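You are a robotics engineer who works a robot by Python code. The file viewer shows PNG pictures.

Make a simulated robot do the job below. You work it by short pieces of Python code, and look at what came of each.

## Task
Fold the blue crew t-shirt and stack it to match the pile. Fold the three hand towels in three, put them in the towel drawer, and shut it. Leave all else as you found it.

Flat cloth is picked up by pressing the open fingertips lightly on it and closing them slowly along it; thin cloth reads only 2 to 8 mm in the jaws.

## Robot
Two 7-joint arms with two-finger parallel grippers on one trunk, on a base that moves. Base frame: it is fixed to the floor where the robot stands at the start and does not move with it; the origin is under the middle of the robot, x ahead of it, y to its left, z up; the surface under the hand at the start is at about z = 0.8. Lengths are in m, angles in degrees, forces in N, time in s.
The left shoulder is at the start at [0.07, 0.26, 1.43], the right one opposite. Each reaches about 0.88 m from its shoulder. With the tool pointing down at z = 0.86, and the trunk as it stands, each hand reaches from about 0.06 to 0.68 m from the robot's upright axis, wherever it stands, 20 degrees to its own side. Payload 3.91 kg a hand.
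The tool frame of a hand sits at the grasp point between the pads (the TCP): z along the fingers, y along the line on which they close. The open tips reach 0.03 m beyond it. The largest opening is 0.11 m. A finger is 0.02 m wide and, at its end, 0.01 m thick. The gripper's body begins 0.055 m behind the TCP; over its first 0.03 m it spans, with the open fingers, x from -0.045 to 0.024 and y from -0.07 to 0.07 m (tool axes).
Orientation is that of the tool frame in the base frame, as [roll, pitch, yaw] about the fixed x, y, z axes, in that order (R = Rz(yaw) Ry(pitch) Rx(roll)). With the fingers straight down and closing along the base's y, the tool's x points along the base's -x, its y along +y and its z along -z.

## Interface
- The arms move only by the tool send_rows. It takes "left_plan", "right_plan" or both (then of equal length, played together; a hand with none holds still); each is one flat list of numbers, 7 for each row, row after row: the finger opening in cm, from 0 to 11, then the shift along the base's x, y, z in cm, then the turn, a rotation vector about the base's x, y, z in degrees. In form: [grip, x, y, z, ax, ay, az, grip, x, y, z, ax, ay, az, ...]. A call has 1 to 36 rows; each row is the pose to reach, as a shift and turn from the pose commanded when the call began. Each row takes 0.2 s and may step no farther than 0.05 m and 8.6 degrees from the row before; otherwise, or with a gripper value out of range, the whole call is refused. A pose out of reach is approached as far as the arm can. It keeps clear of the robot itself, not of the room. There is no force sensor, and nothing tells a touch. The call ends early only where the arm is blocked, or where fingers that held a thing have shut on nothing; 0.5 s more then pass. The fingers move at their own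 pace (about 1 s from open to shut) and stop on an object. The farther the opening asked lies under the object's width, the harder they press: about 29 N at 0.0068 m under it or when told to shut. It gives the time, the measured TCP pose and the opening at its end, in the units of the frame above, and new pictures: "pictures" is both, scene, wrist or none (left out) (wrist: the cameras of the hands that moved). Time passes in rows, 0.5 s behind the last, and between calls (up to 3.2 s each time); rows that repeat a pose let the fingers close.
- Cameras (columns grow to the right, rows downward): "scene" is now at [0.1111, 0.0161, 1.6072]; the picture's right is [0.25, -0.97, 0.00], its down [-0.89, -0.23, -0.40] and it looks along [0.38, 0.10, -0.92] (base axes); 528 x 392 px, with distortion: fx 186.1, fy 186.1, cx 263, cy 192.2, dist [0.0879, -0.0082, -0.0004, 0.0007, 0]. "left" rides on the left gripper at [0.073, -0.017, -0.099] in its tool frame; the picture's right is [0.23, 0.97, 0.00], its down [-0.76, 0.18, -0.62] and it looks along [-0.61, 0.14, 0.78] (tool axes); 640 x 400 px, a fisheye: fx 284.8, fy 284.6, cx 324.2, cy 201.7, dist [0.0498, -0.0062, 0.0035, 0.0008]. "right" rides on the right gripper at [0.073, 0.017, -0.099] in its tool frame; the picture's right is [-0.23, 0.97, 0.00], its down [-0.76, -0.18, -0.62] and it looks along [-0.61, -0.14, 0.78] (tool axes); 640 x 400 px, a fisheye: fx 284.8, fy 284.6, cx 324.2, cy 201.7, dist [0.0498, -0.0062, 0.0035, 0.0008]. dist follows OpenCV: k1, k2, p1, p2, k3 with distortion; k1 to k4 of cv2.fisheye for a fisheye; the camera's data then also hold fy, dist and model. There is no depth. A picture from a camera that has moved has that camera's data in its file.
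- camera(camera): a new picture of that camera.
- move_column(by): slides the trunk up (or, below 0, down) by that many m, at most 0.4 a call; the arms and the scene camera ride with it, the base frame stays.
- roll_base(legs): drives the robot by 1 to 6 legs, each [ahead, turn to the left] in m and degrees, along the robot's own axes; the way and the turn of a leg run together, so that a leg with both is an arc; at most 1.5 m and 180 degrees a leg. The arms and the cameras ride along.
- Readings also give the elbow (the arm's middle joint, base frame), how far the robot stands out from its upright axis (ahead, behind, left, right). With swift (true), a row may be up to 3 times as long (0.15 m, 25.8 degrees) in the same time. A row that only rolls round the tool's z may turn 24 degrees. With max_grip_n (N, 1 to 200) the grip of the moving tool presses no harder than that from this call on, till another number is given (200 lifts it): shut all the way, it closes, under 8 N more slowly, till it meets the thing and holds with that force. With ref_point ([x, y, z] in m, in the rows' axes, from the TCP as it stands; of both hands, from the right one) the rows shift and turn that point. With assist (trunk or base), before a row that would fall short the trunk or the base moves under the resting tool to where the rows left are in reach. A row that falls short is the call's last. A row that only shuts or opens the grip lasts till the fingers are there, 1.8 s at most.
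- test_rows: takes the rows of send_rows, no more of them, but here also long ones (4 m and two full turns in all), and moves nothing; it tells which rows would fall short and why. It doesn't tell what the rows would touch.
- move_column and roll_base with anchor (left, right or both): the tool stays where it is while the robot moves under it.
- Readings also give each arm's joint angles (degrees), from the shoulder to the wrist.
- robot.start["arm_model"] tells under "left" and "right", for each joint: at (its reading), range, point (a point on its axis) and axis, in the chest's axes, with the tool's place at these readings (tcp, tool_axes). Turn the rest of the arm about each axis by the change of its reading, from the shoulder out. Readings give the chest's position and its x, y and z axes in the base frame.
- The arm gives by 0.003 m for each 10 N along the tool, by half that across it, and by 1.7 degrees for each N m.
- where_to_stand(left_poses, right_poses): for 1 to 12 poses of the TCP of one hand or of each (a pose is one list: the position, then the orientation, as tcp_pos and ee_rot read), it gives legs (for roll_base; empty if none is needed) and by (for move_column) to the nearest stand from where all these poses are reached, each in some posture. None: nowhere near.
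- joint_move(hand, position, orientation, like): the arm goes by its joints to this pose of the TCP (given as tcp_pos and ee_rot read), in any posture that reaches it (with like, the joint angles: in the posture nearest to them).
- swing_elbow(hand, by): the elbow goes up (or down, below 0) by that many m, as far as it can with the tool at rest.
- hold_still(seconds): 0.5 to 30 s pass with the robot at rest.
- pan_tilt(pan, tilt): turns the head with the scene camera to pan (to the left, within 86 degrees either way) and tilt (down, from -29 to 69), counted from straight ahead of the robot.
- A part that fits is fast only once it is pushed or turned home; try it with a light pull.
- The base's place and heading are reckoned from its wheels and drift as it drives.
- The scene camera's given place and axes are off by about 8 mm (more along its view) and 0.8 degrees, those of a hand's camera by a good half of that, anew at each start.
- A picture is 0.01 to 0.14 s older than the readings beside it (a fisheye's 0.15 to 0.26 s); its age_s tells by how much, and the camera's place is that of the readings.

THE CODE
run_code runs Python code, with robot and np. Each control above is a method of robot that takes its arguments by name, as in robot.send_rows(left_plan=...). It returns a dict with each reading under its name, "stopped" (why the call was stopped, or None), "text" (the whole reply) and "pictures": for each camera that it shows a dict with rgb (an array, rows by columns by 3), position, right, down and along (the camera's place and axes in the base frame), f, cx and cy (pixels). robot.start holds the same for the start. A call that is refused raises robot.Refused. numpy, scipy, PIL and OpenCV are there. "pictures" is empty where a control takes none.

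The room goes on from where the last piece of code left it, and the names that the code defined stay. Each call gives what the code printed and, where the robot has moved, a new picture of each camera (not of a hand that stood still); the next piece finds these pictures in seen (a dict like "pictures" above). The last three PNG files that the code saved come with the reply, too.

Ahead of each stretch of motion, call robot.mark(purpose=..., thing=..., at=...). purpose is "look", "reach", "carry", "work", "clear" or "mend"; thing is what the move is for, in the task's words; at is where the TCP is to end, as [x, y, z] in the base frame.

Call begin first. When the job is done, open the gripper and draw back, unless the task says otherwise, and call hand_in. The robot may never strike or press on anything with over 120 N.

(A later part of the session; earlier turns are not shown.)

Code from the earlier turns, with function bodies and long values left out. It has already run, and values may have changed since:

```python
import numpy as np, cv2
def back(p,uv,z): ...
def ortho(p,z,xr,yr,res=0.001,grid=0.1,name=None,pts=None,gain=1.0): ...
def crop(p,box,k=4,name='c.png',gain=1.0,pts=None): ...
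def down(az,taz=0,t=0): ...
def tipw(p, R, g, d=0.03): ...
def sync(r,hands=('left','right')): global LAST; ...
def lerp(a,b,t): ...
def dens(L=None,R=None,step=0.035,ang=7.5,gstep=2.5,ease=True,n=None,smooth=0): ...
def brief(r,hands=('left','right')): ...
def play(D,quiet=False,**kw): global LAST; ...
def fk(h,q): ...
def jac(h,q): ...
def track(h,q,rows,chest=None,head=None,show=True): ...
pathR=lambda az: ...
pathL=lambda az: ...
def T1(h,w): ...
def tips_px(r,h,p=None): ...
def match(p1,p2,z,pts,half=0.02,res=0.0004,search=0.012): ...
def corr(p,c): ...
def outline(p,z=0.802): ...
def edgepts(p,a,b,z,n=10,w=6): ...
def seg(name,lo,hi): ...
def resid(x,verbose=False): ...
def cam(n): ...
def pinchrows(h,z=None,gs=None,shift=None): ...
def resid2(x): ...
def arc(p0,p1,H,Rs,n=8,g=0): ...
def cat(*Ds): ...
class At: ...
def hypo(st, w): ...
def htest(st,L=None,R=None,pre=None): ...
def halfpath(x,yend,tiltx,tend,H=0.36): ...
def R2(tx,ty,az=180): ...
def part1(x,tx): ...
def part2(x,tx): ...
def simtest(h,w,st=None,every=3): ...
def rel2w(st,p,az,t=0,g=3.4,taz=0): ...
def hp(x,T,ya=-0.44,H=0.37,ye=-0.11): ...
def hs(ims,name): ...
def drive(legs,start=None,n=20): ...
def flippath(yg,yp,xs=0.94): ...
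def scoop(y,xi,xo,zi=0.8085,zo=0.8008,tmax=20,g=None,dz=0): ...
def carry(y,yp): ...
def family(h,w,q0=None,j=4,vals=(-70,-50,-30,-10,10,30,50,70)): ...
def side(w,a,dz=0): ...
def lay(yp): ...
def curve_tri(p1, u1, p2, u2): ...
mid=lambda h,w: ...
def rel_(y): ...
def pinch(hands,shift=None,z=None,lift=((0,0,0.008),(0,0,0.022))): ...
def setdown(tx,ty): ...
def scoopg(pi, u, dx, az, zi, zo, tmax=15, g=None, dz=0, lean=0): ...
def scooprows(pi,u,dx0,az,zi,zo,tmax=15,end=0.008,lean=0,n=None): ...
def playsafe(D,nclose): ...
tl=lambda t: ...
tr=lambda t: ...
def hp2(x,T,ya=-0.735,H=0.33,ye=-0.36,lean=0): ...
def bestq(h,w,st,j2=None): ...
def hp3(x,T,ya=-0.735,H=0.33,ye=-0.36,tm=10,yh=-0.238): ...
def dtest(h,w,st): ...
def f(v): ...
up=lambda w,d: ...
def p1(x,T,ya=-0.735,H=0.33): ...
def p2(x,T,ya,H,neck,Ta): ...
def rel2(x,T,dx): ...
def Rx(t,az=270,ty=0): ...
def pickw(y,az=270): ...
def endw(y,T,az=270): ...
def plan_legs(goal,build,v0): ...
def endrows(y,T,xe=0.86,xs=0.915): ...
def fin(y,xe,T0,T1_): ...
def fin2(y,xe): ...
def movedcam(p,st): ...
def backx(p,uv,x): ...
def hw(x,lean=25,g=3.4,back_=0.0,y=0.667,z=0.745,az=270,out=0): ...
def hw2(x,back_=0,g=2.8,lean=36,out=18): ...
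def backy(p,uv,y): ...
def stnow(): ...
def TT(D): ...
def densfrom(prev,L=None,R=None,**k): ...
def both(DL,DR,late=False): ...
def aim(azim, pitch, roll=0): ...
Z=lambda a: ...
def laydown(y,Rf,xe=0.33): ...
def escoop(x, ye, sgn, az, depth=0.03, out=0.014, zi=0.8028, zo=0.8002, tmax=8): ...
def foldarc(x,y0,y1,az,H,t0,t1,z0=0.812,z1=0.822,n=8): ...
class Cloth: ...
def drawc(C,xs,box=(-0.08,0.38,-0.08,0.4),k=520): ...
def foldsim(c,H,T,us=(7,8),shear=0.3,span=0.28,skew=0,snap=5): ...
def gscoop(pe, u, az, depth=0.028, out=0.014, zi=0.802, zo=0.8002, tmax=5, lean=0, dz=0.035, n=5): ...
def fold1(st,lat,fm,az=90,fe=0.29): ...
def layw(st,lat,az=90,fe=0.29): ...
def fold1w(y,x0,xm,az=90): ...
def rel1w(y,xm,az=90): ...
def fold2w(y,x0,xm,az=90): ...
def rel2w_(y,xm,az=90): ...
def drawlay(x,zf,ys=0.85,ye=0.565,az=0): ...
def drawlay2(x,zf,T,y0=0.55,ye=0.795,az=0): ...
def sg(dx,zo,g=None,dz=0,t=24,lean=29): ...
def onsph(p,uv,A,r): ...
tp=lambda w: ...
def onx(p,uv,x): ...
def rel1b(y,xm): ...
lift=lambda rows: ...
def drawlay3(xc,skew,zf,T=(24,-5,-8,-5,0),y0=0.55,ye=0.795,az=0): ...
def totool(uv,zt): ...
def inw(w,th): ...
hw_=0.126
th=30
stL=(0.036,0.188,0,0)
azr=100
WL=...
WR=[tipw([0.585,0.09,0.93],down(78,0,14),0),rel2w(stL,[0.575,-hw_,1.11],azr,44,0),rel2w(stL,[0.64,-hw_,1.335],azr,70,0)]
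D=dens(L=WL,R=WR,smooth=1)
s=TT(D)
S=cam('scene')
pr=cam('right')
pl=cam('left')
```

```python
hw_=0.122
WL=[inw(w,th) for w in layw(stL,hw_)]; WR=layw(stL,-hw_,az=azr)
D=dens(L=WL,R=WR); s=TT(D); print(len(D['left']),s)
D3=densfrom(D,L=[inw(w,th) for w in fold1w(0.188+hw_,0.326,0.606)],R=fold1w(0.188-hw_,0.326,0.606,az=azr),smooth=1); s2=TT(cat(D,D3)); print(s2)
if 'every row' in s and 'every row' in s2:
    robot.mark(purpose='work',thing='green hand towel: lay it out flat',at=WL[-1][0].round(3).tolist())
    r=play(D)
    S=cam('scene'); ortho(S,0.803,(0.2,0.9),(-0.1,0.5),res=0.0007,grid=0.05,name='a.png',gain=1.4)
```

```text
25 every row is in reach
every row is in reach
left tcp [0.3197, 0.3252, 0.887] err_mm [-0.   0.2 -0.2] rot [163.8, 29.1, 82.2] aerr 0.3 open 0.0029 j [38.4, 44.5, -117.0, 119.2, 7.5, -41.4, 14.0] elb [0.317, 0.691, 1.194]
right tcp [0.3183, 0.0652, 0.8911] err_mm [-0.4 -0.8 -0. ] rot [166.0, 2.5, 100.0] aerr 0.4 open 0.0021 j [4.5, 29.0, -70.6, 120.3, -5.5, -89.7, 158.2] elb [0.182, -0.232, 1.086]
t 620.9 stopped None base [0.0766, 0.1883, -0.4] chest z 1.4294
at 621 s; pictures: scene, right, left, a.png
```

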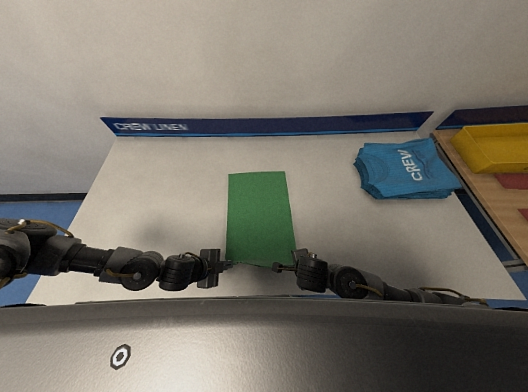

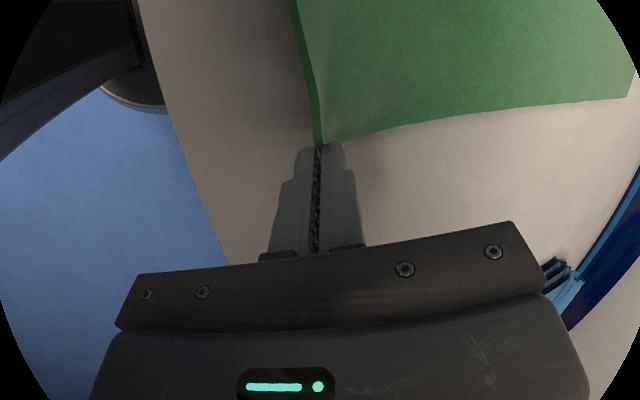

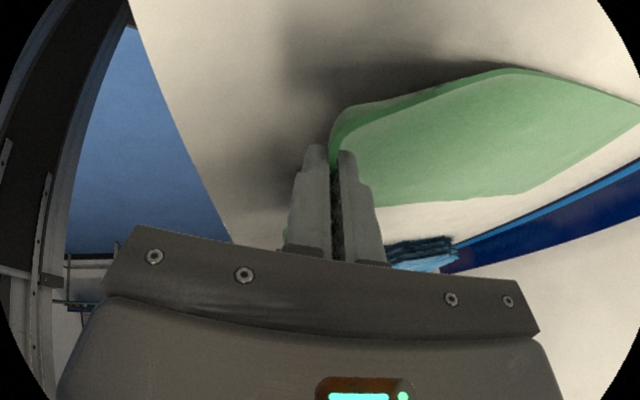

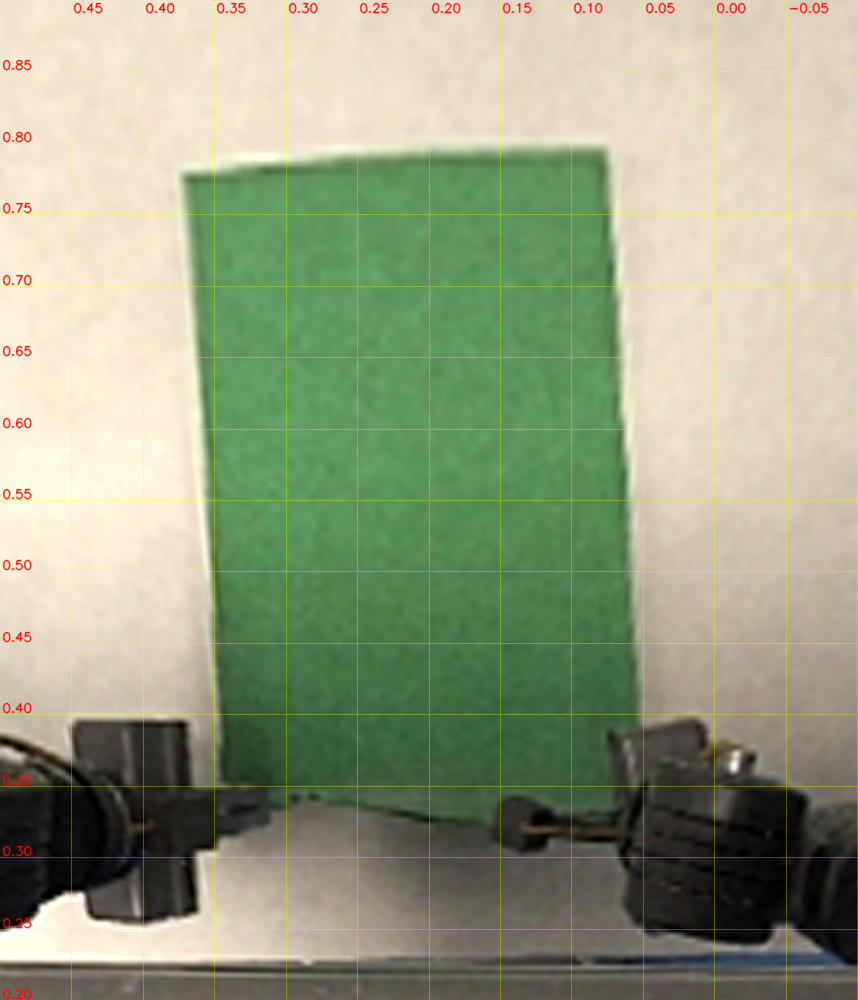

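```python
def skew(ws,pivot,deg):
    A_=Z(deg); pv=np.array([pivot[0],pivot[1],0]); return [(A_.apply(p-pv)+pv,A_*R,g) for p,R,g in ws]
xmL,yL,xmR,yR=0.575,0.331,0.601,0.085
FL=skew([inw(w,th) for w in fold1w(yL,0.326,xmL)],(xmL,yL),3.6); FR=skew(fold1w(yR,0.326,xmR,az=azr-3),(xmR,yR),3.6)
DF=dens(L=FL,R=FR,smooth=1); s=TT(DF); print(s,[round(float(np.linalg.norm(tp(a)-tp(b))),3) for a,b in zip(DF['left'],DF['right'])])
if 'every row' in s:
    robot.mark(purpose='work',thing='green hand towel: first fold',at=FL[-1][0].round(3).tolist())
    r=play(DF)
    S=cam('scene'); ortho(S,0.806,(0.35,0.85),(-0.03,0.47),res=0.0006,grid=0.05,name='a.png',gain=1.4)
```

```text
every row is in reach [0.245, 0.247, 0.247, 0.247, 0.247, 0.247, 0.247, 0.247, 0.247, 0.247]
left tcp [0.5763, 0.3463, 0.8425] err_mm [-0.   0.2  1.6] rot [-174.3, 30.0, 96.2] aerr 0.3 open 0.0029 j [58.7, 25.4, -109.6, 64.4, -31.1, 13.3, 44.6] elb [0.445, 0.581, 1.2359]
right tcp [0.6021, 0.0854, 0.8459] err_mm [-1.5  0.2  1. ] rot [-175.2, -0.7, 100.8] aerr 0.3 open 0.0021 j [24.9, -9.1, -15.7, 56.6, 1.6, -87.7, 95.6] elb [0.33, -0.006, 1.103]
t 623.5 stopped None base [0.0765, 0.1883, -0.4] chest z 1.4284
at 624 s; pictures: scene, right, left, a.png
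```

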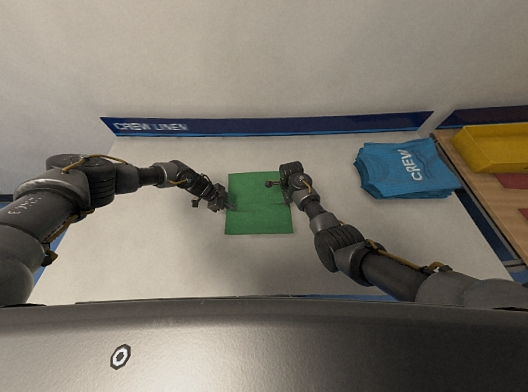

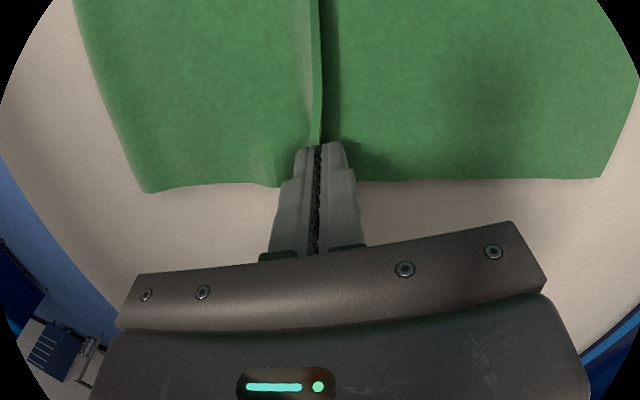

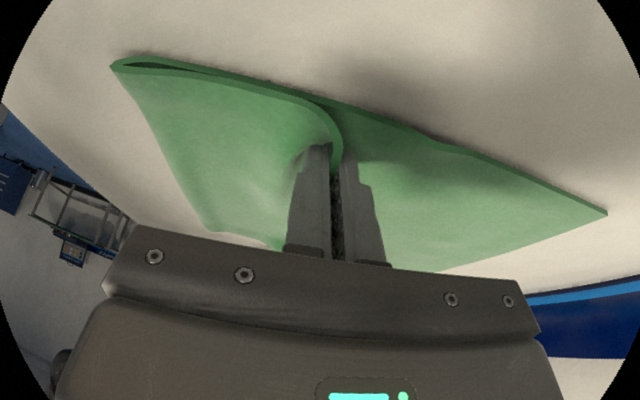

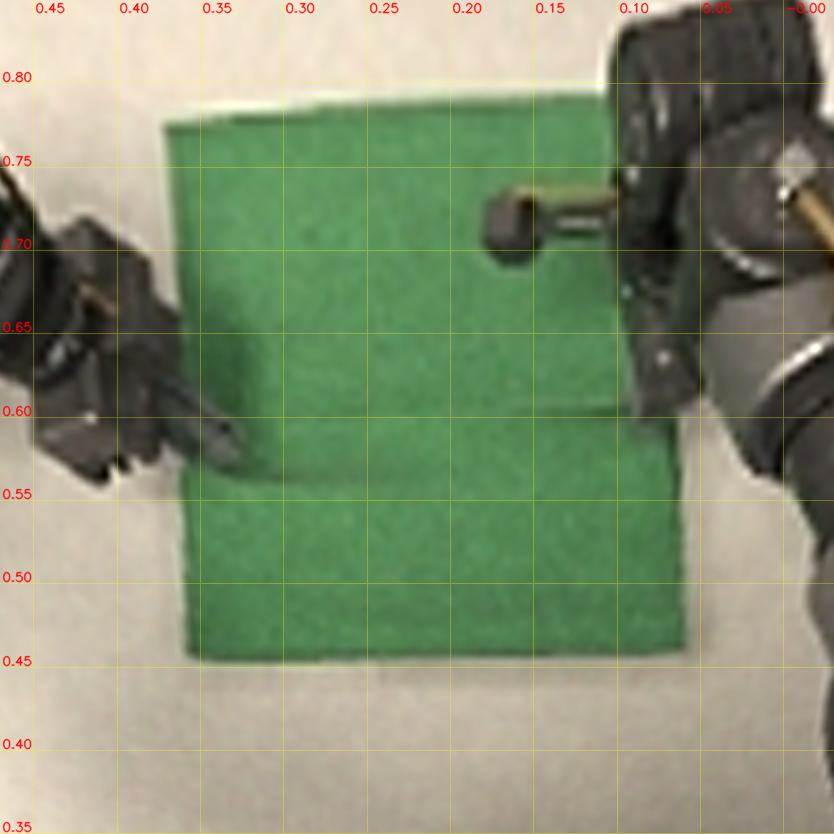

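```python
def relg(y,xm,az,ths): 
    ws=[tipw([xm+0.002,y,0.813],Rx(-5,az),2.0),tipw([xm+0.024,y,0.816],Rx(-2,az),2.6),tipw([xm+0.022,y,0.838],Rx(0,az),3.6),tipw([xm+0.022,y,0.858],Rx(0,az),4.2)]
    return [inw(w,t_) for w,t_ in zip(ws,ths)]
RL=skew(relg(yL,xmL-0.002,90,(30,30,24,12)),(xmL,yL),3.6)+[tipw([0.62,0.343,0.855],down(92),4.2)]
RR=[tipw([xmR+0.007,yR,0.815],FR[-1][1],0)]+skew(relg(yR,xmR+0.007,azr-3,(0,0,0,0)),(xmR,yR),3.6)[:3]+[tipw([0.64,0.088,0.855],down(92),4.2)]
DRl=both(dens(L=RL,step=0.02,gstep=1.2),dens(R=RR,step=0.02,gstep=1.2)); s=TT(DRl); print(s,len(DRl['left']))
drive([[0.145,3.6]])
if 'every row' in s:
    robot.mark(purpose='clear',thing='green hand towel',at=RL[-1][0].round(3).tolist())
    r=play(DRl)
    S=cam('scene'); ortho(S,0.806,(0.35,0.85),(-0.03,0.47),res=0.0006,grid=0.05,name='a.png',gain=1.4)
    robot.mark(purpose='reach',thing='far corners of the green hand towel',at=[0.76,0.36,0.885])
    r=robot.roll_base(legs=[[0.145,2.0]]); sync(r); brief(r)
```

```text
every row is in reach 9
end [0.221 0.192 3.2  ] mast max x 0.178 nearest leg 0.758
left tcp [0.62, 0.3428, 0.8851] err_mm [ 0.  -0.2  0.1] rot [-180.0, 0.0, 92.1] aerr 0.1 open 0.043 j [70.5, 10.7, -117.0, 62.2, -54.4, -3.8, 57.3] elb [0.498, 0.488, 1.289]
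right tcp [0.6393, 0.0875, 0.8852] err_mm [-0.7 -0.5  0.2] rot [-180.0, -0.2, 92.2] aerr 0.3 open 0.043 j [27.6, -9.4, -16.6, 59.8, 6.6, -88.7, 100.0] elb [0.344, -0.004, 1.113]
t 626.4 stopped None base [0.0766, 0.1883, -0.4] chest z 1.4287
Traceback (most recent call last):
  File "code274", line 11, in <module>
    S=cam('scene'); ortho(S,0.806,(0.35,0.85),(-0.03,0.47),res=0.0006,grid=0.05,name='a.png',gain=1.4)
  File "code15", line 3, in cam
    def cam(n): return corr(robot.camera(camera=n)['pictures'][n],CAL[ci[n]])
                       ~~~~^^^^^^^^^^^^^^^^^^^^^^^^^^^^^^^^^^^^^^^^^^^^^^^^^^
  File "code13", line 4, in corr
    q=dict(p); R=RR(p); q['position']=np.array(p['position'])+R.T@c[:3]
                 ~~^^^
TypeError: 'list' object is not callable
at 626 s; pictures: scene, right, left
```

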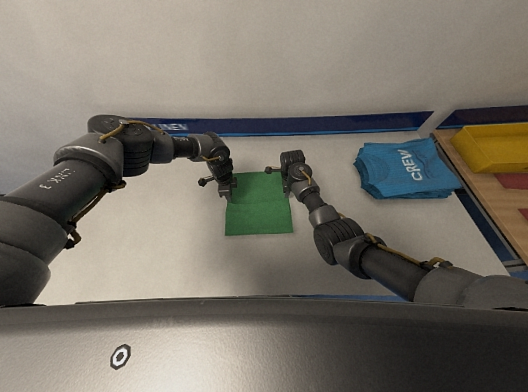

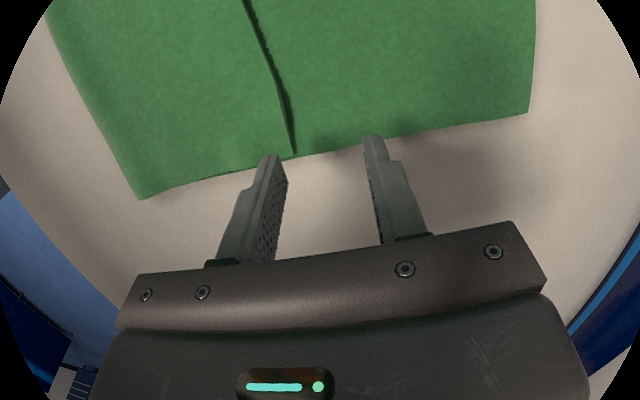

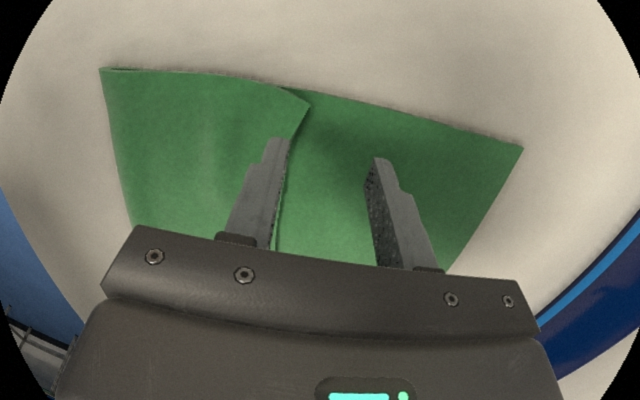

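```python
pl=cam('left'); pr=cam('right'); S=cam('scene'); hs([pl['rgb'],pr['rgb']],'b.png'); ortho(S,0.806,(0.38,0.85),(-0.03,0.47),res=0.0006,grid=0.05,name='a.png',gain=1.4)
```

```text
Traceback (most recent call last):
  File "code275", line 1, in <module>
    pl=cam('left'); pr=cam('right'); S=cam('scene'); hs([pl['rgb'],pr['rgb']],'b.png'); ortho(S,0.806,(0.38,0.85),(-0.03,0.47),res=0.0006,grid=0.05,name='a.png',gain=1.4)
  File "code15", line 3, in cam
    def cam(n): return corr(robot.camera(camera=n)['pictures'][n],CAL[ci[n]])
                       ~~~~^^^^^^^^^^^^^^^^^^^^^^^^^^^^^^^^^^^^^^^^^^^^^^^^^^
  File "code13", line 4, in corr
    q=dict(p); R=RR(p); q['position']=np.array(p['position'])+R.T@c[:3]
                 ~~^^^
TypeError: 'list' object is not callable
at 626 s; pictures: none, as the robot has not moved
```

```python
def RR(p): return np.array([p['right'],p['down'],p['along']],float)
S2_=cam('scene'); print(np.round(S2_['position'],4),np.round(S['position'],4),np.round(S2_['along'],4),np.round(S['along'],4))
print(back(S,(228,173),0.803).round(4),back(S2_,(228,173),0.803).round(4))
S=S2_; ortho(S,0.806,(0.35,0.85),(-0.03,0.47),res=0.0006,grid=0.05,name='a.png',gain=1.4)
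pl=cam('left'); pr=cam('right')
print('L',[back(pl,uv,z).round(3) for uv,z in (((523,147),0.803),((311,105),0.808),((101,68),0.808))])
print('R',[back(pr,uv,z).round(3) for uv,z in (((528,112),0.803),((294,153),0.807),((142,199),0.807))])
```

```text
[0.2071 0.1885 1.5994] [0.2058 0.1882 1.5992] [ 0.4987 -0.0001 -0.8668] [ 0.4994  0.0001 -0.8664]
[0.7814 0.3711 0.803 ] [0.7819 0.3711 0.803 ]
L [array([0.778, 0.375, 0.803]), array([0.606, 0.355, 0.808]), array([0.451, 0.355, 0.808])]
R [array([0.796, 0.077, 0.803]), array([0.614, 0.07 , 0.807]), array([0.462, 0.056, 0.807])]
at 626 s; pictures: a.png
```

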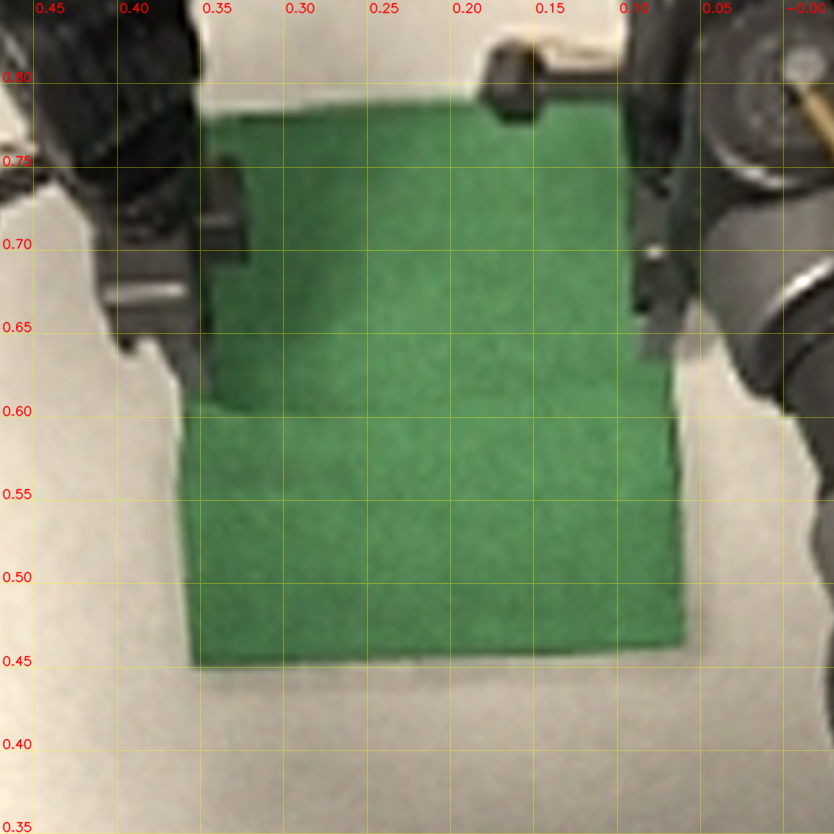

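```python
robot.mark(purpose='reach',thing='far corners of the green hand towel',at=[0.76,0.36,0.885])
r=robot.roll_base(legs=[[0.145,3.0]]); sync(r); brief(r)
```

```text
left tcp [0.755, 0.3745, 0.8856] err_mm [0. 0. 0.] rot [179.9, 0.0, 95.0] aerr 0.0 open 0.043 j [70.4, 10.7, -117.0, 62.1, -54.4, -3.8, 57.2] elb [0.626, 0.513, 1.289]
right tcp [0.7869, 0.1211, 0.8856] err_mm [0. 0. 0.] rot [179.9, -0.2, 95.2] aerr 0.0 open 0.043 j [27.6, -9.4, -16.7, 59.8, 6.6, -88.7, 100.0] elb [0.498, 0.014, 1.113]
t 628.5 stopped None base [0.22, 0.1875, 2.7] chest z 1.4287
at 628 s; pictures: scene, right, left
```

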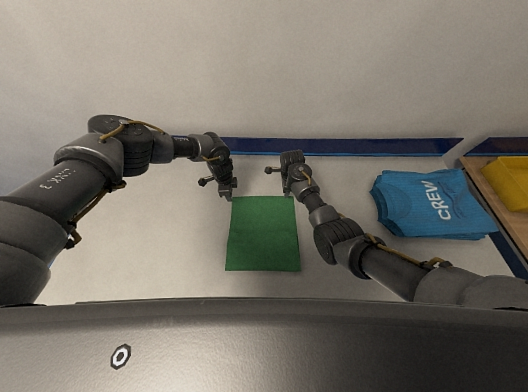

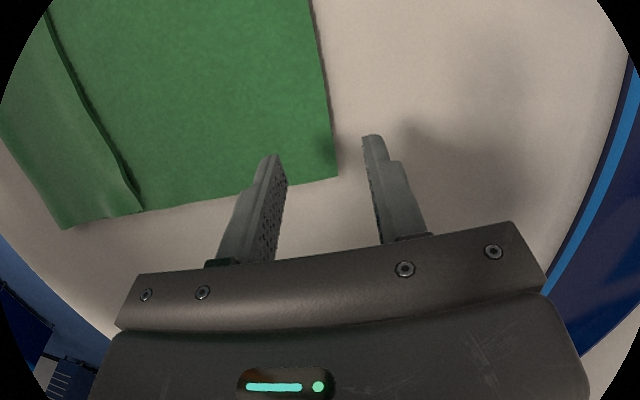

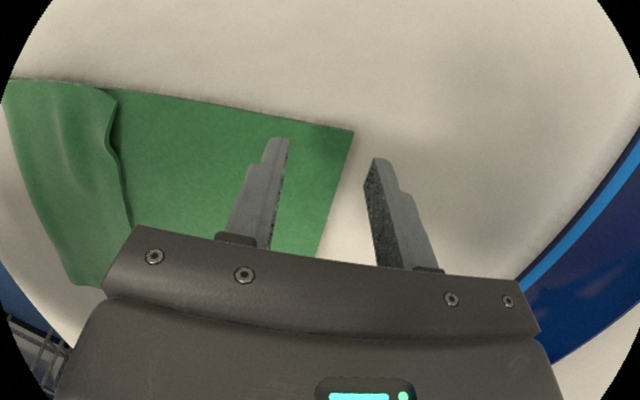

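```python
pl=cam('left'); pr=cam('right'); S=cam('scene'); hs([pl['rgb'],pr['rgb']],'b.png'); ortho(S,0.806,(0.38,0.85),(-0.03,0.47),res=0.0006,grid=0.05,name='a.png',gain=1.4)
```

```text
at 628 s; pictures: b.png, a.png
```

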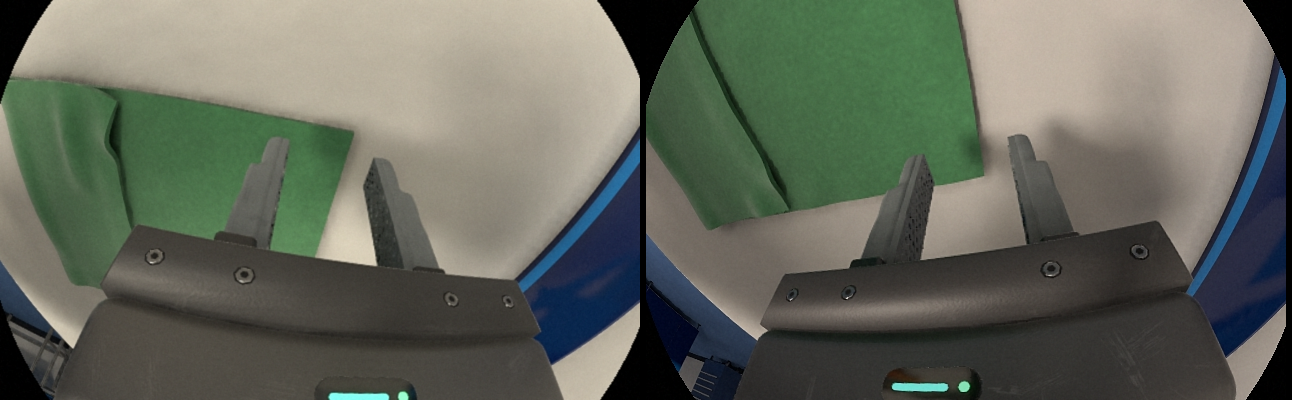

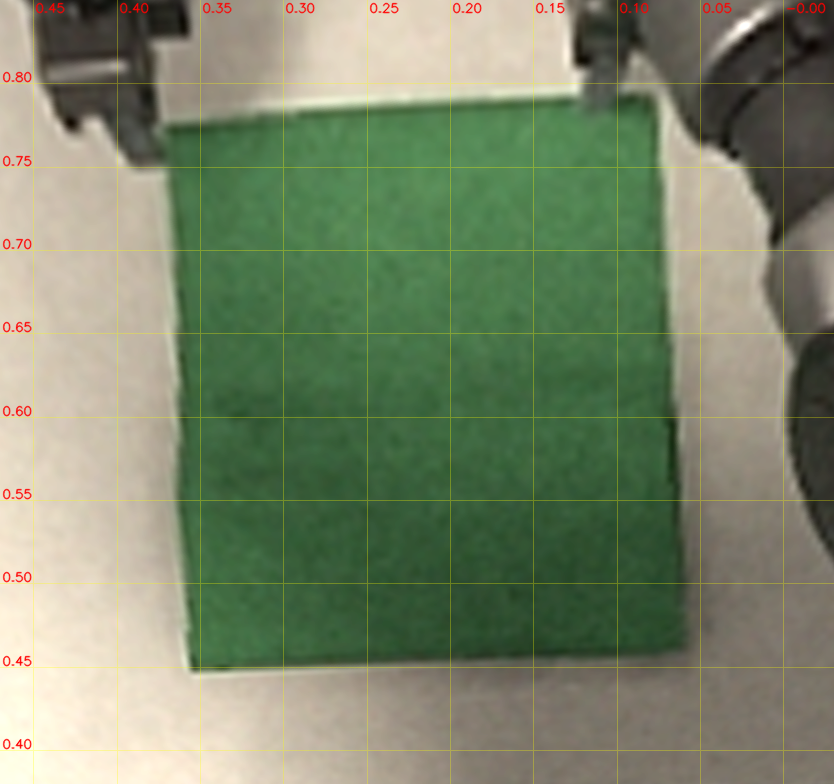

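```python
cL=back(pl,(353.5,131.5),0.803)[:2]; cR=back(pr,(337.5,176),0.803)[:2]; print(cL,cR, back(pl,(318,255),0.803).round(3), back(pr,(309,2),0.803).round(3))
e2=(cL-cR)/np.linalg.norm(cL-cR); sk=np.degrees(np.arctan2(-e2[0],e2[1])); print(sk,np.linalg.norm(cL-cR))
peL=cL-0.019*e2+np.array([0.0005,0]); peR=cR+0.019*e2
preL,dnL,rowsL=gscoop(peL,sk+1,91+sk); preR,dnR,rowsR=gscoop(peR,sk-1,89+sk)
D0=dens(L=[preL,dnL],R=[preR,dnR],step=0.02,smooth=1)
D=cat(D0,{'left':rowsL+lift(rowsL),'right':rowsR+lift(rowsR)}); s=TT(D); print(s)
xmL,yL,xmR,yR=0.470,0.336,0.479,0.078
F2L=skew(fold2w(yL,0.752,xmL),(xmL,yL),3.3); F2R=skew(fold2w(yR,0.768,xmR,az=93),(xmR,yR),3.3)
DF=densfrom(D,L=F2L,R=F2R,smooth=1)
DRl=densfrom(DF,L=skew(rel2w_(yL,xmL),(xmL,yL),3.3),R=skew(rel2w_(yR,xmR,az=93),(xmR,yR),3.3),step=0.02,gstep=1.2)
s2=TT(cat(D,DF,DRl)); print(s2)
if 'every row' in s:
    r=playsafe(D,len(D0['left'])+len(rowsL))
    pl=cam('left'); pr=cam('right')
    hs([pl['rgb'][90:220,270:400].repeat(4,0).repeat(4,1),pr['rgb'][90:220,260:390].repeat(4,0).repeat(4,1)],'b.png')
```

```text
[0.7745 0.375 ] [0.7913 0.0759] [0.79  0.245 0.803] [0.789 0.202 0.803]
3.2197872210777736 0.29953434566792003
every row is in reach
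every row is in reach
left tcp [0.7503, 0.3536, 0.8525] err_mm [ 1.1 -0.7 -0.2] rot [-175.0, 0.2, 94.1] aerr 0.2 open 0.0042 j [65.7, 3.4, -117.6, 46.5, -55.8, 4.4, 50.5] elb [0.618, 0.464, 1.26]
right tcp [0.764, 0.0937, 0.8518] err_mm [ 0.7 -0.3 -0.9] rot [-174.7, -0.1, 92.4] aerr 0.4 open 0.0038 j [25.9, -8.6, -13.3, 56.6, 7.8, -88.7, 98.3] elb [0.49, 0.006, 1.106]
t 632.3 stopped None base [0.22, 0.1875, 2.7] chest z 1.4286
at 632 s; pictures: scene, right, left, b.png
```

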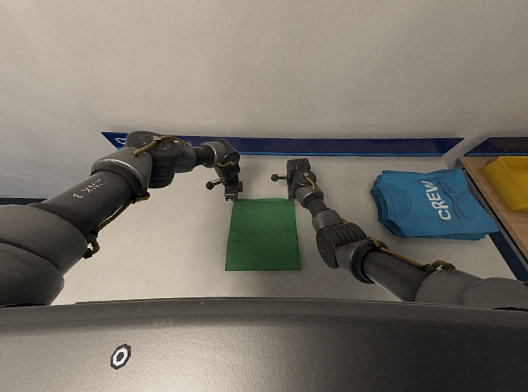

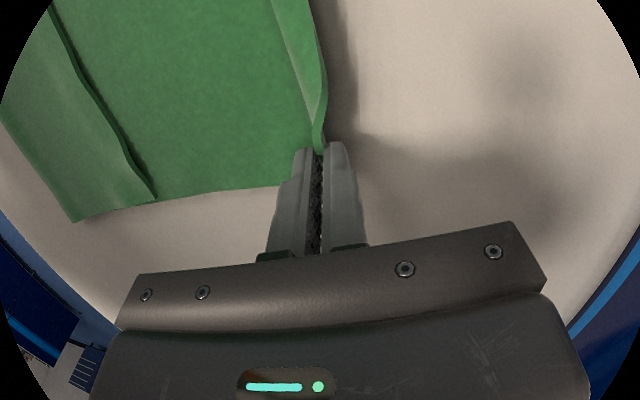

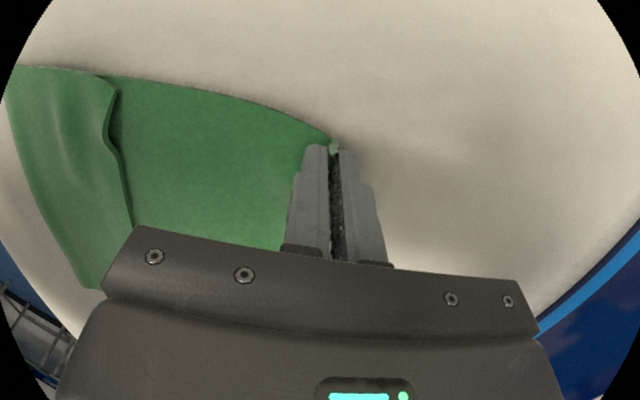

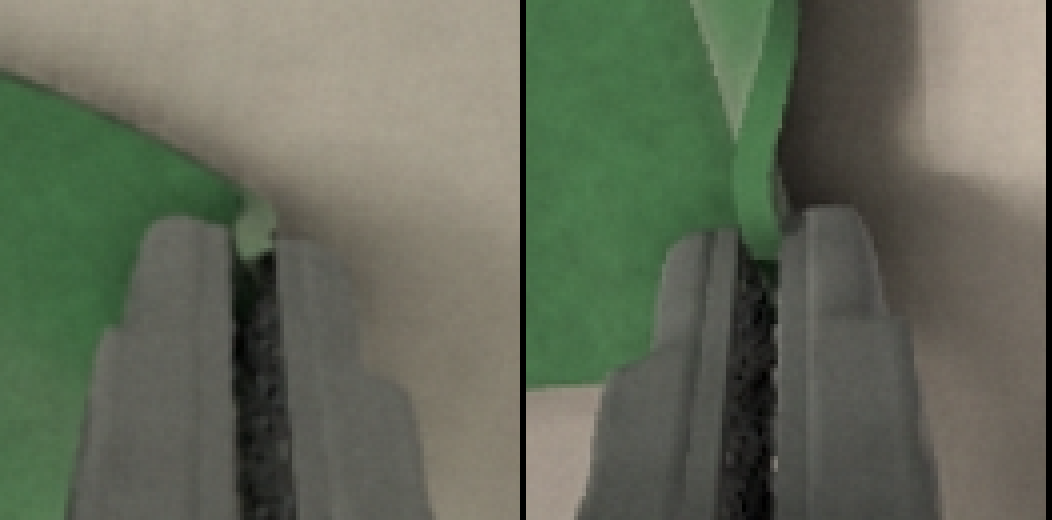

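```python
S=cam('scene'); hL=back(S,(225,270.5),0.806); hR=back(S,(300.5,270.5),0.806); print(hL.round(3),hR.round(3))
xmL,yL,xmR,yR=hL[0]+0.019,0.336,hR[0]+0.017,0.077
F2L=skew(fold2w(yL,0.752,xmL),(xmL,yL),3.3); F2R=skew(fold2w(yR,0.768,xmR,az=93),(xmR,yR),3.3)
DF=dens(L=F2L,R=F2R,smooth=1); s=TT(DF); print(s,xmL,xmR)
if 'every row' in s and 0.455<xmL<0.48:
    robot.mark(purpose='work',thing='green hand towel: second fold',at=F2L[-1][0].round(3).tolist())
    r=play(DF)
    S=cam('scene'); ortho(S,0.81,(0.38,0.75),(-0.03,0.47),res=0.0006,grid=0.05,name='a.png',gain=1.4)
```

```text
[0.448 0.353 0.806] [0.462 0.059 0.806]
every row is in reach 0.4669133754542296 0.47936789207508435
left tcp [0.4614, 0.3357, 0.8521] err_mm [ 0.7  0.1 -0.2] rot [168.3, 0.1, 93.4] aerr 0.3 open 0.0042 j [52.8, 11.9, -125.9, 110.7, -63.7, -60.6, 100.9] elb [0.563, 0.52, 1.187]
right tcp [0.473, 0.0769, 0.8524] err_mm [-0.1  0.3  0.1] rot [168.1, 0.4, 96.3] aerr 0.2 open 0.0037 j [-0.3, 27.0, -67.4, 113.0, 10.8, -83.2, 145.7] elb [0.321, -0.212, 1.079]
t 635.2 stopped None base [0.22, 0.1875, 2.7] chest z 1.4288
at 635 s; pictures: scene, right, left, a.png
```

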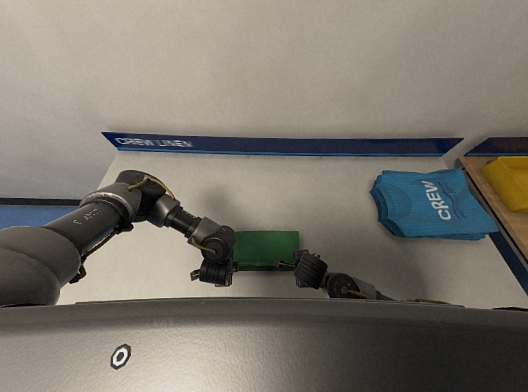

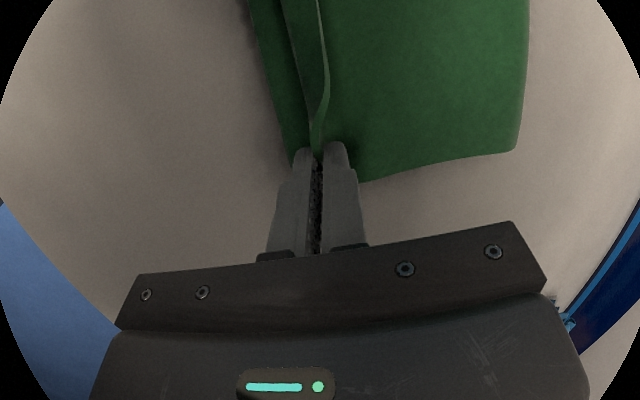

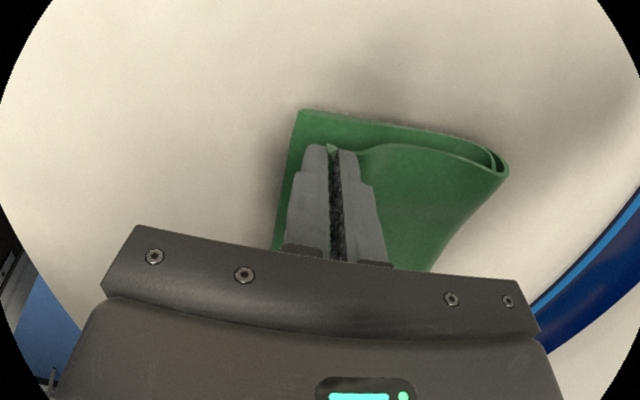

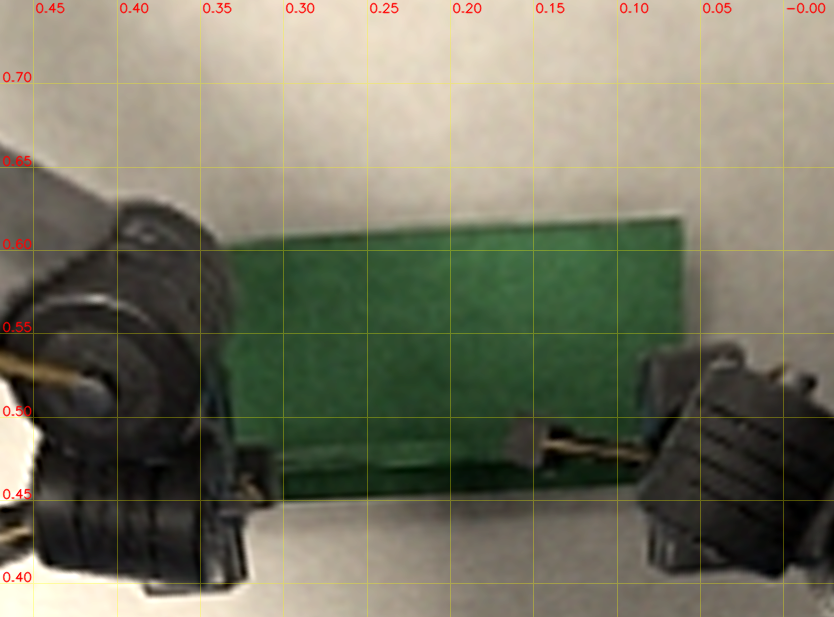

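```python
yL2=yL+0.007
wl=[tipw([xmL-0.001,yL2,0.822],F2L[-1][1],0)]+skew(rel2w_(yL2,xmL-0.001)[:2]+[tipw([xmL-0.028,yL2+0.003,0.85],Rx(11,85),3.2)],(xmL,yL2),3.3)+[tipw([0.50,0.355,0.875],down(43,0,5),5.0),tipw([0.527,0.347,0.865],down(3,273,8),5.9)]
wr=[tipw([xmR-0.001,yR,0.822],F2R[-1][1],0)]+skew(rel2w_(yR,xmR,az=93)[:2]+[tipw([xmR-0.032,yR-0.003,0.855],Rx(12,93),3.5)],(xmR,yR),3.3)+[tipw([0.49,-0.02,0.90],Rx(8,98),3.6)]
DA=dens(L=wl[:4],R=wr[:4],step=0.02,gstep=1.2)
DB=both(densfrom(DA,L=wl[4:],ang=8,smooth=1),densfrom(DA,R=wr[4:],step=0.025))
D=cat(DA,DB); s=TT(D); print(s,len(DA['left']),len(DB['left']),[round(w[2],1) for w in DA['left']],[round(tp(w)[1],3) for w in DA['left']])
if 'every row' in s:
    robot.mark(purpose='clear',thing='green hand towel',at=wl[3][0].round(3).tolist())
    r=play(DA,quiet=True)
    robot.mark(purpose='reach',thing='end of the folded green hand towel',at=wl[-1][0].round(3).tolist())
    r=play(DB)
```

```text
every row is in reach 7 12 [np.float64(0.1), np.float64(1.1), np.float64(2.0), np.float64(2.4), np.float64(2.7), np.float64(3.0), np.float64(3.2)] [np.float64(0.343), np.float64(0.343), np.float64(0.343), np.float64(0.342), np.float64(0.342), np.float64(0.344), np.float64(0.344)]
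left tcp [0.5273, 0.3509, 0.8946] err_mm [ 0.5 -0.3 -0.1] rot [172.1, -0.2, 3.2] aerr 0.3 open 0.0589 j [66.7, 22.7, -124.8, 112.5, -45.7, -35.1, -10.0] elb [0.594, 0.591, 1.27]
right tcp [0.4867, -0.0198, 0.9291] err_mm [ 0.9  0.2 -0.6] rot [172.2, 1.2, 97.9] aerr 0.2 open 0.0357 j [-13.2, 29.5, -45.5, 130.0, 35.6, -95.9, 101.6] elb [0.255, -0.236, 1.093]
t 640.3 stopped None base [0.22, 0.1875, 2.7] chest z 1.4286
at 640 s; pictures: scene, right, left
```

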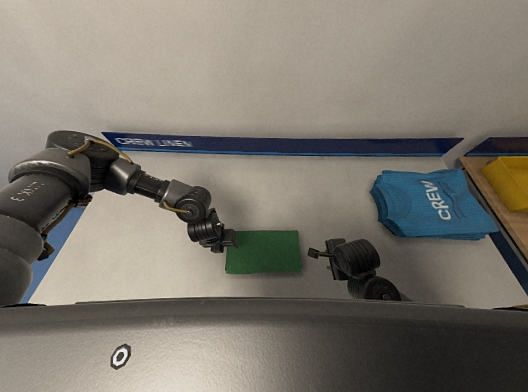

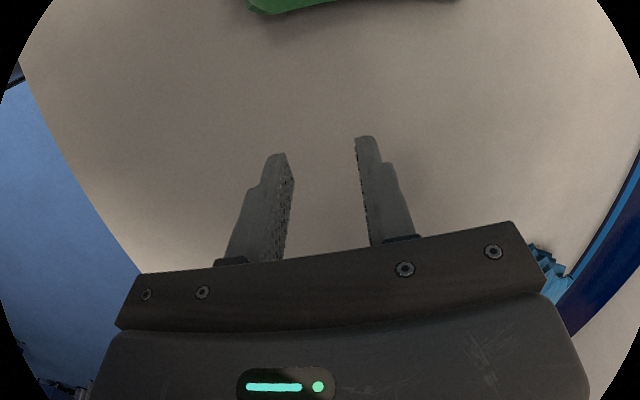

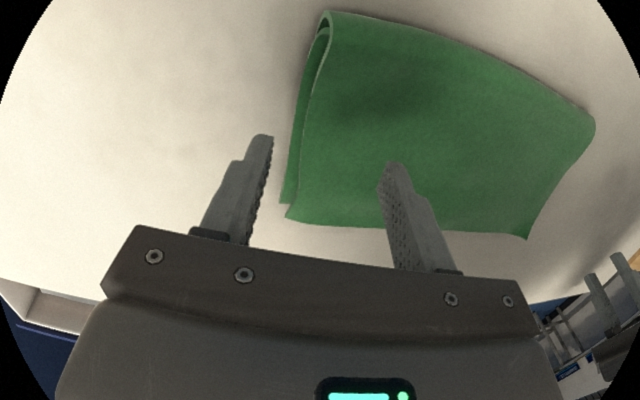

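```python
S=cam('scene'); pl=cam('left'); ortho(S,0.81,(0.38,0.75),(-0.03,0.47),res=0.0006,grid=0.05,name='a.png',gain=1.4); crop(pl,(240,0,620,270),k=3,name='b.png',gain=1.3)
```

```text
at 640 s; pictures: a.png, b.png
```

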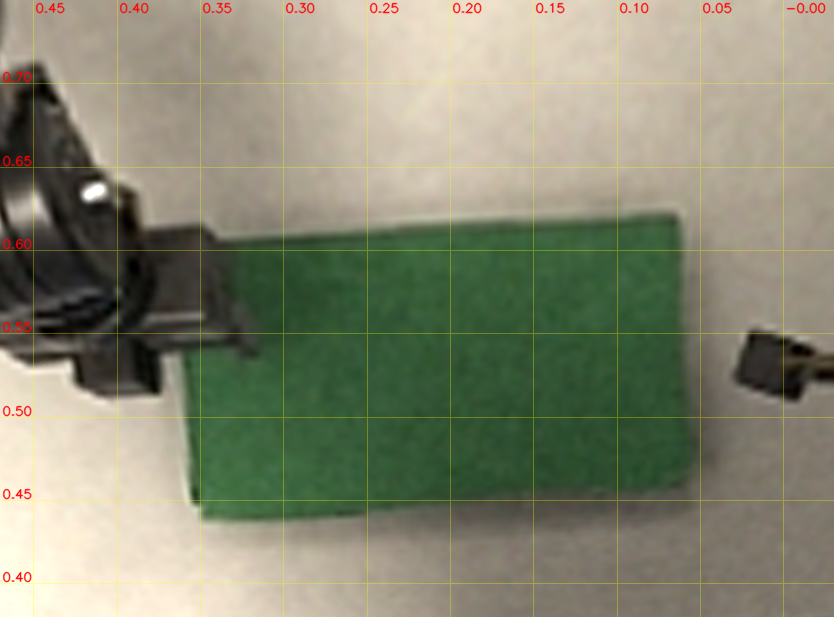

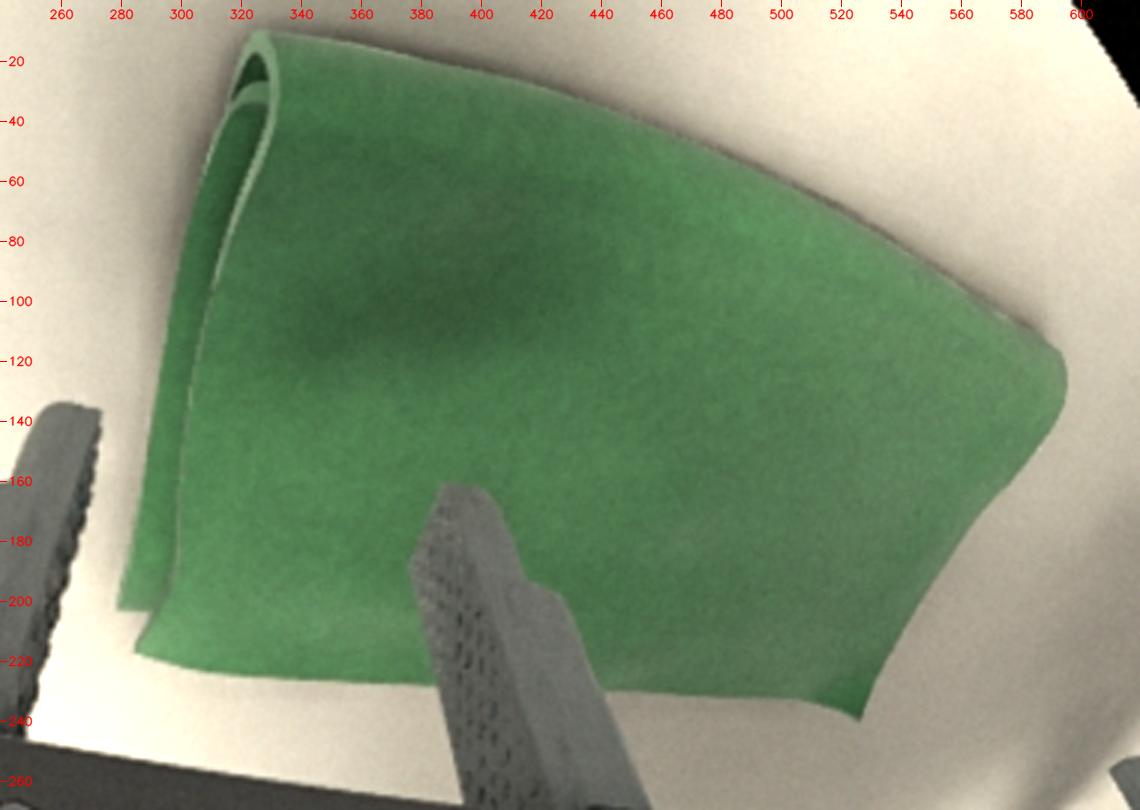

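```python
print([back(pl,uv,z).round(4) for uv,z in (((279,202),0.806),((296,100),0.806),((312,45),0.808),((310,100),0.813),((327,10),0.812))])
pre,dn,rows=gscoop((0.524,0.361),93,3,depth=0.047,out=0.015,zi=0.809,tmax=14,n=6)
D0=dens(L=[pre,dn],step=0.022,smooth=1)
D=cat(D0,{'left':rows+[up(rows[-1],(0,0,0.008)),up(rows[-1],(0,0,0.022))]}); s=TT(D); print(s)
st=stnow(); print(st)
carry_=[tipw([0.53,0.35,0.92],down(-12,78,10),0),rel2w(st,[0.52,0.24,1.15],-50,42,0,40)]
DC=densfrom(D,L=carry_,smooth=1); print(TT(cat(D,DC)))
if 'every row' in s:
    r=playsafe(D,len(D0['left'])+len(rows))
    pl=cam('left'); crop(pl,(200,0,480,260),k=4,name='b.png',gain=1.4)
```

```text
[array([0.449 , 0.3571, 0.806 ]), array([0.5381, 0.3636, 0.806 ]), array([0.5768, 0.3633, 0.808 ]), array([0.5425, 0.3556, 0.813 ]), array([0.6002, 0.3612, 0.812 ])]
every row is in reach
(0.22, 0.1875, 2.7, -0.0013999999999998458)
every row is in reach
left tcp [0.526, 0.3239, 0.8514] err_mm [ 0.1  0.1 -0.9] rot [165.9, -0.2, 2.9] aerr 0.2 open 0.0082 j [58.8, 23.8, -122.3, 104.2, -34.3, -33.3, -24.4] elb [0.568, 0.596, 1.229]
t 644.0 stopped None base [0.22, 0.1875, 2.6] chest z 1.4279
at 644 s; pictures: scene, left, b.png
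```

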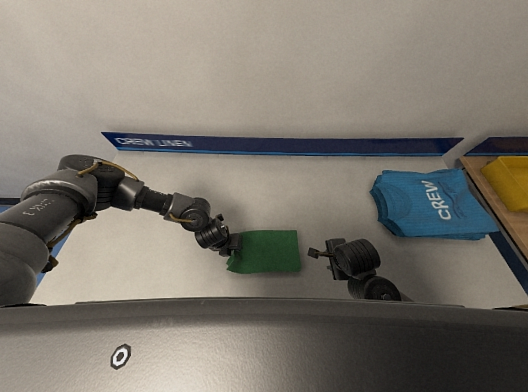

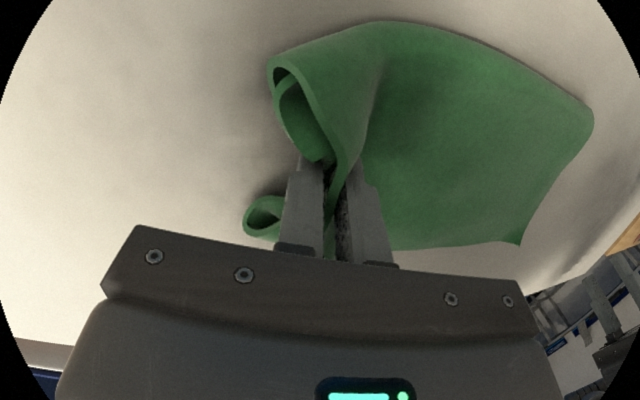

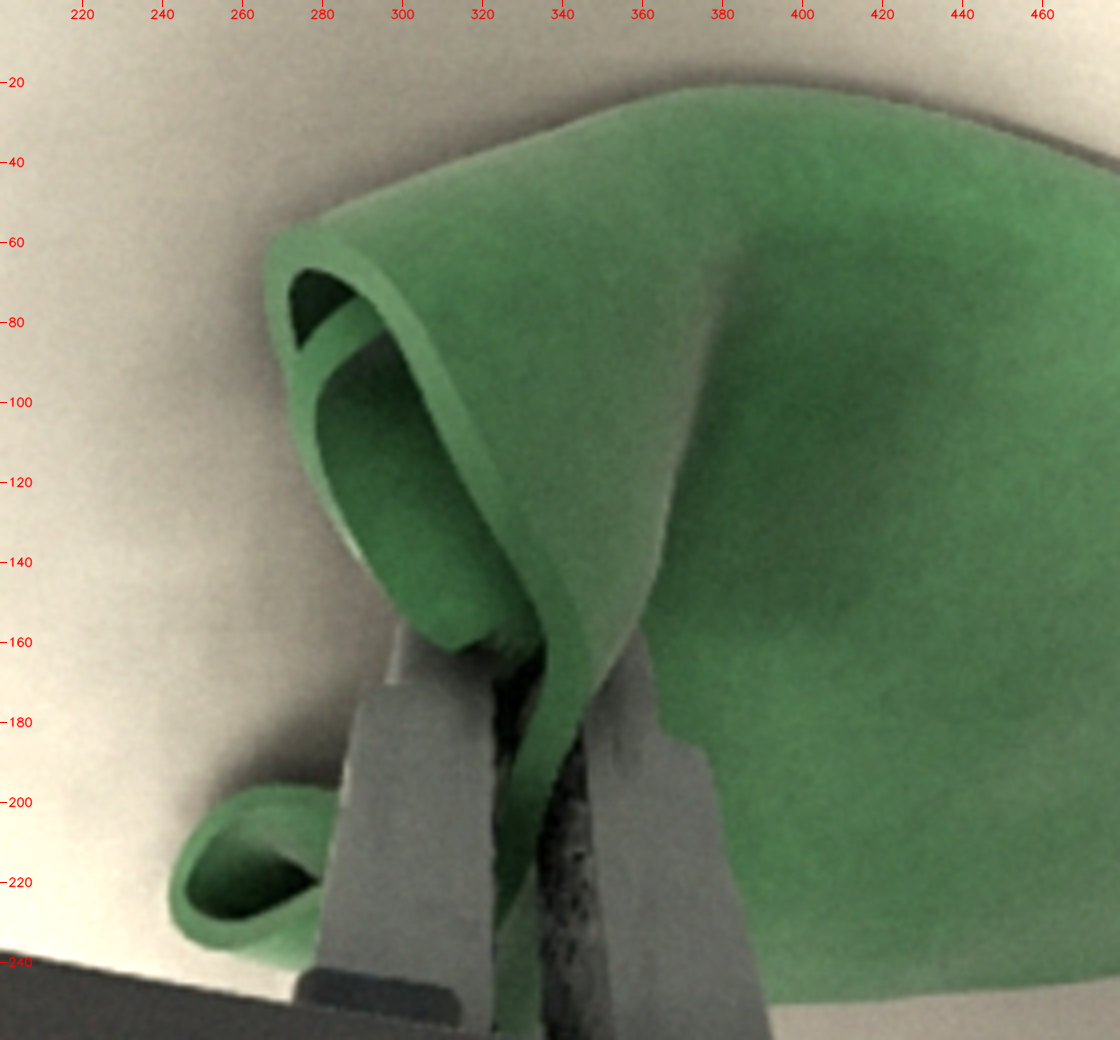

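```python
DC=dens(L=carry_,smooth=1); s=TT(DC); print(s)
if 'every row' in s:
    robot.mark(purpose='carry',thing='folded green hand towel',at=carry_[-1][0].round(3).tolist())
    r=play(DC)
    S=cam('scene'); pl=cam('left'); crop(S,(140,120,260,240),k=8,name='a.png',gain=1.4); crop(pl,(220,0,520,270),k=4,name='b.png',gain=1.3)
```

```text
every row is in reach
left tcp [0.7141, 0.4377, 1.1721] err_mm [ 0.7 -0.4 -0.2] rot [-138.1, 0.0, -47.2] aerr 0.1 open 0.0075 j [114.4, -1.9, -139.8, 124.0, -74.5, -20.1, -18.9] elb [0.633, 0.438, 1.564]
t 647.5 stopped None base [0.22, 0.1875, 2.7] chest z 1.4296
at 648 s; pictures: scene, left, a.png, b.png
```

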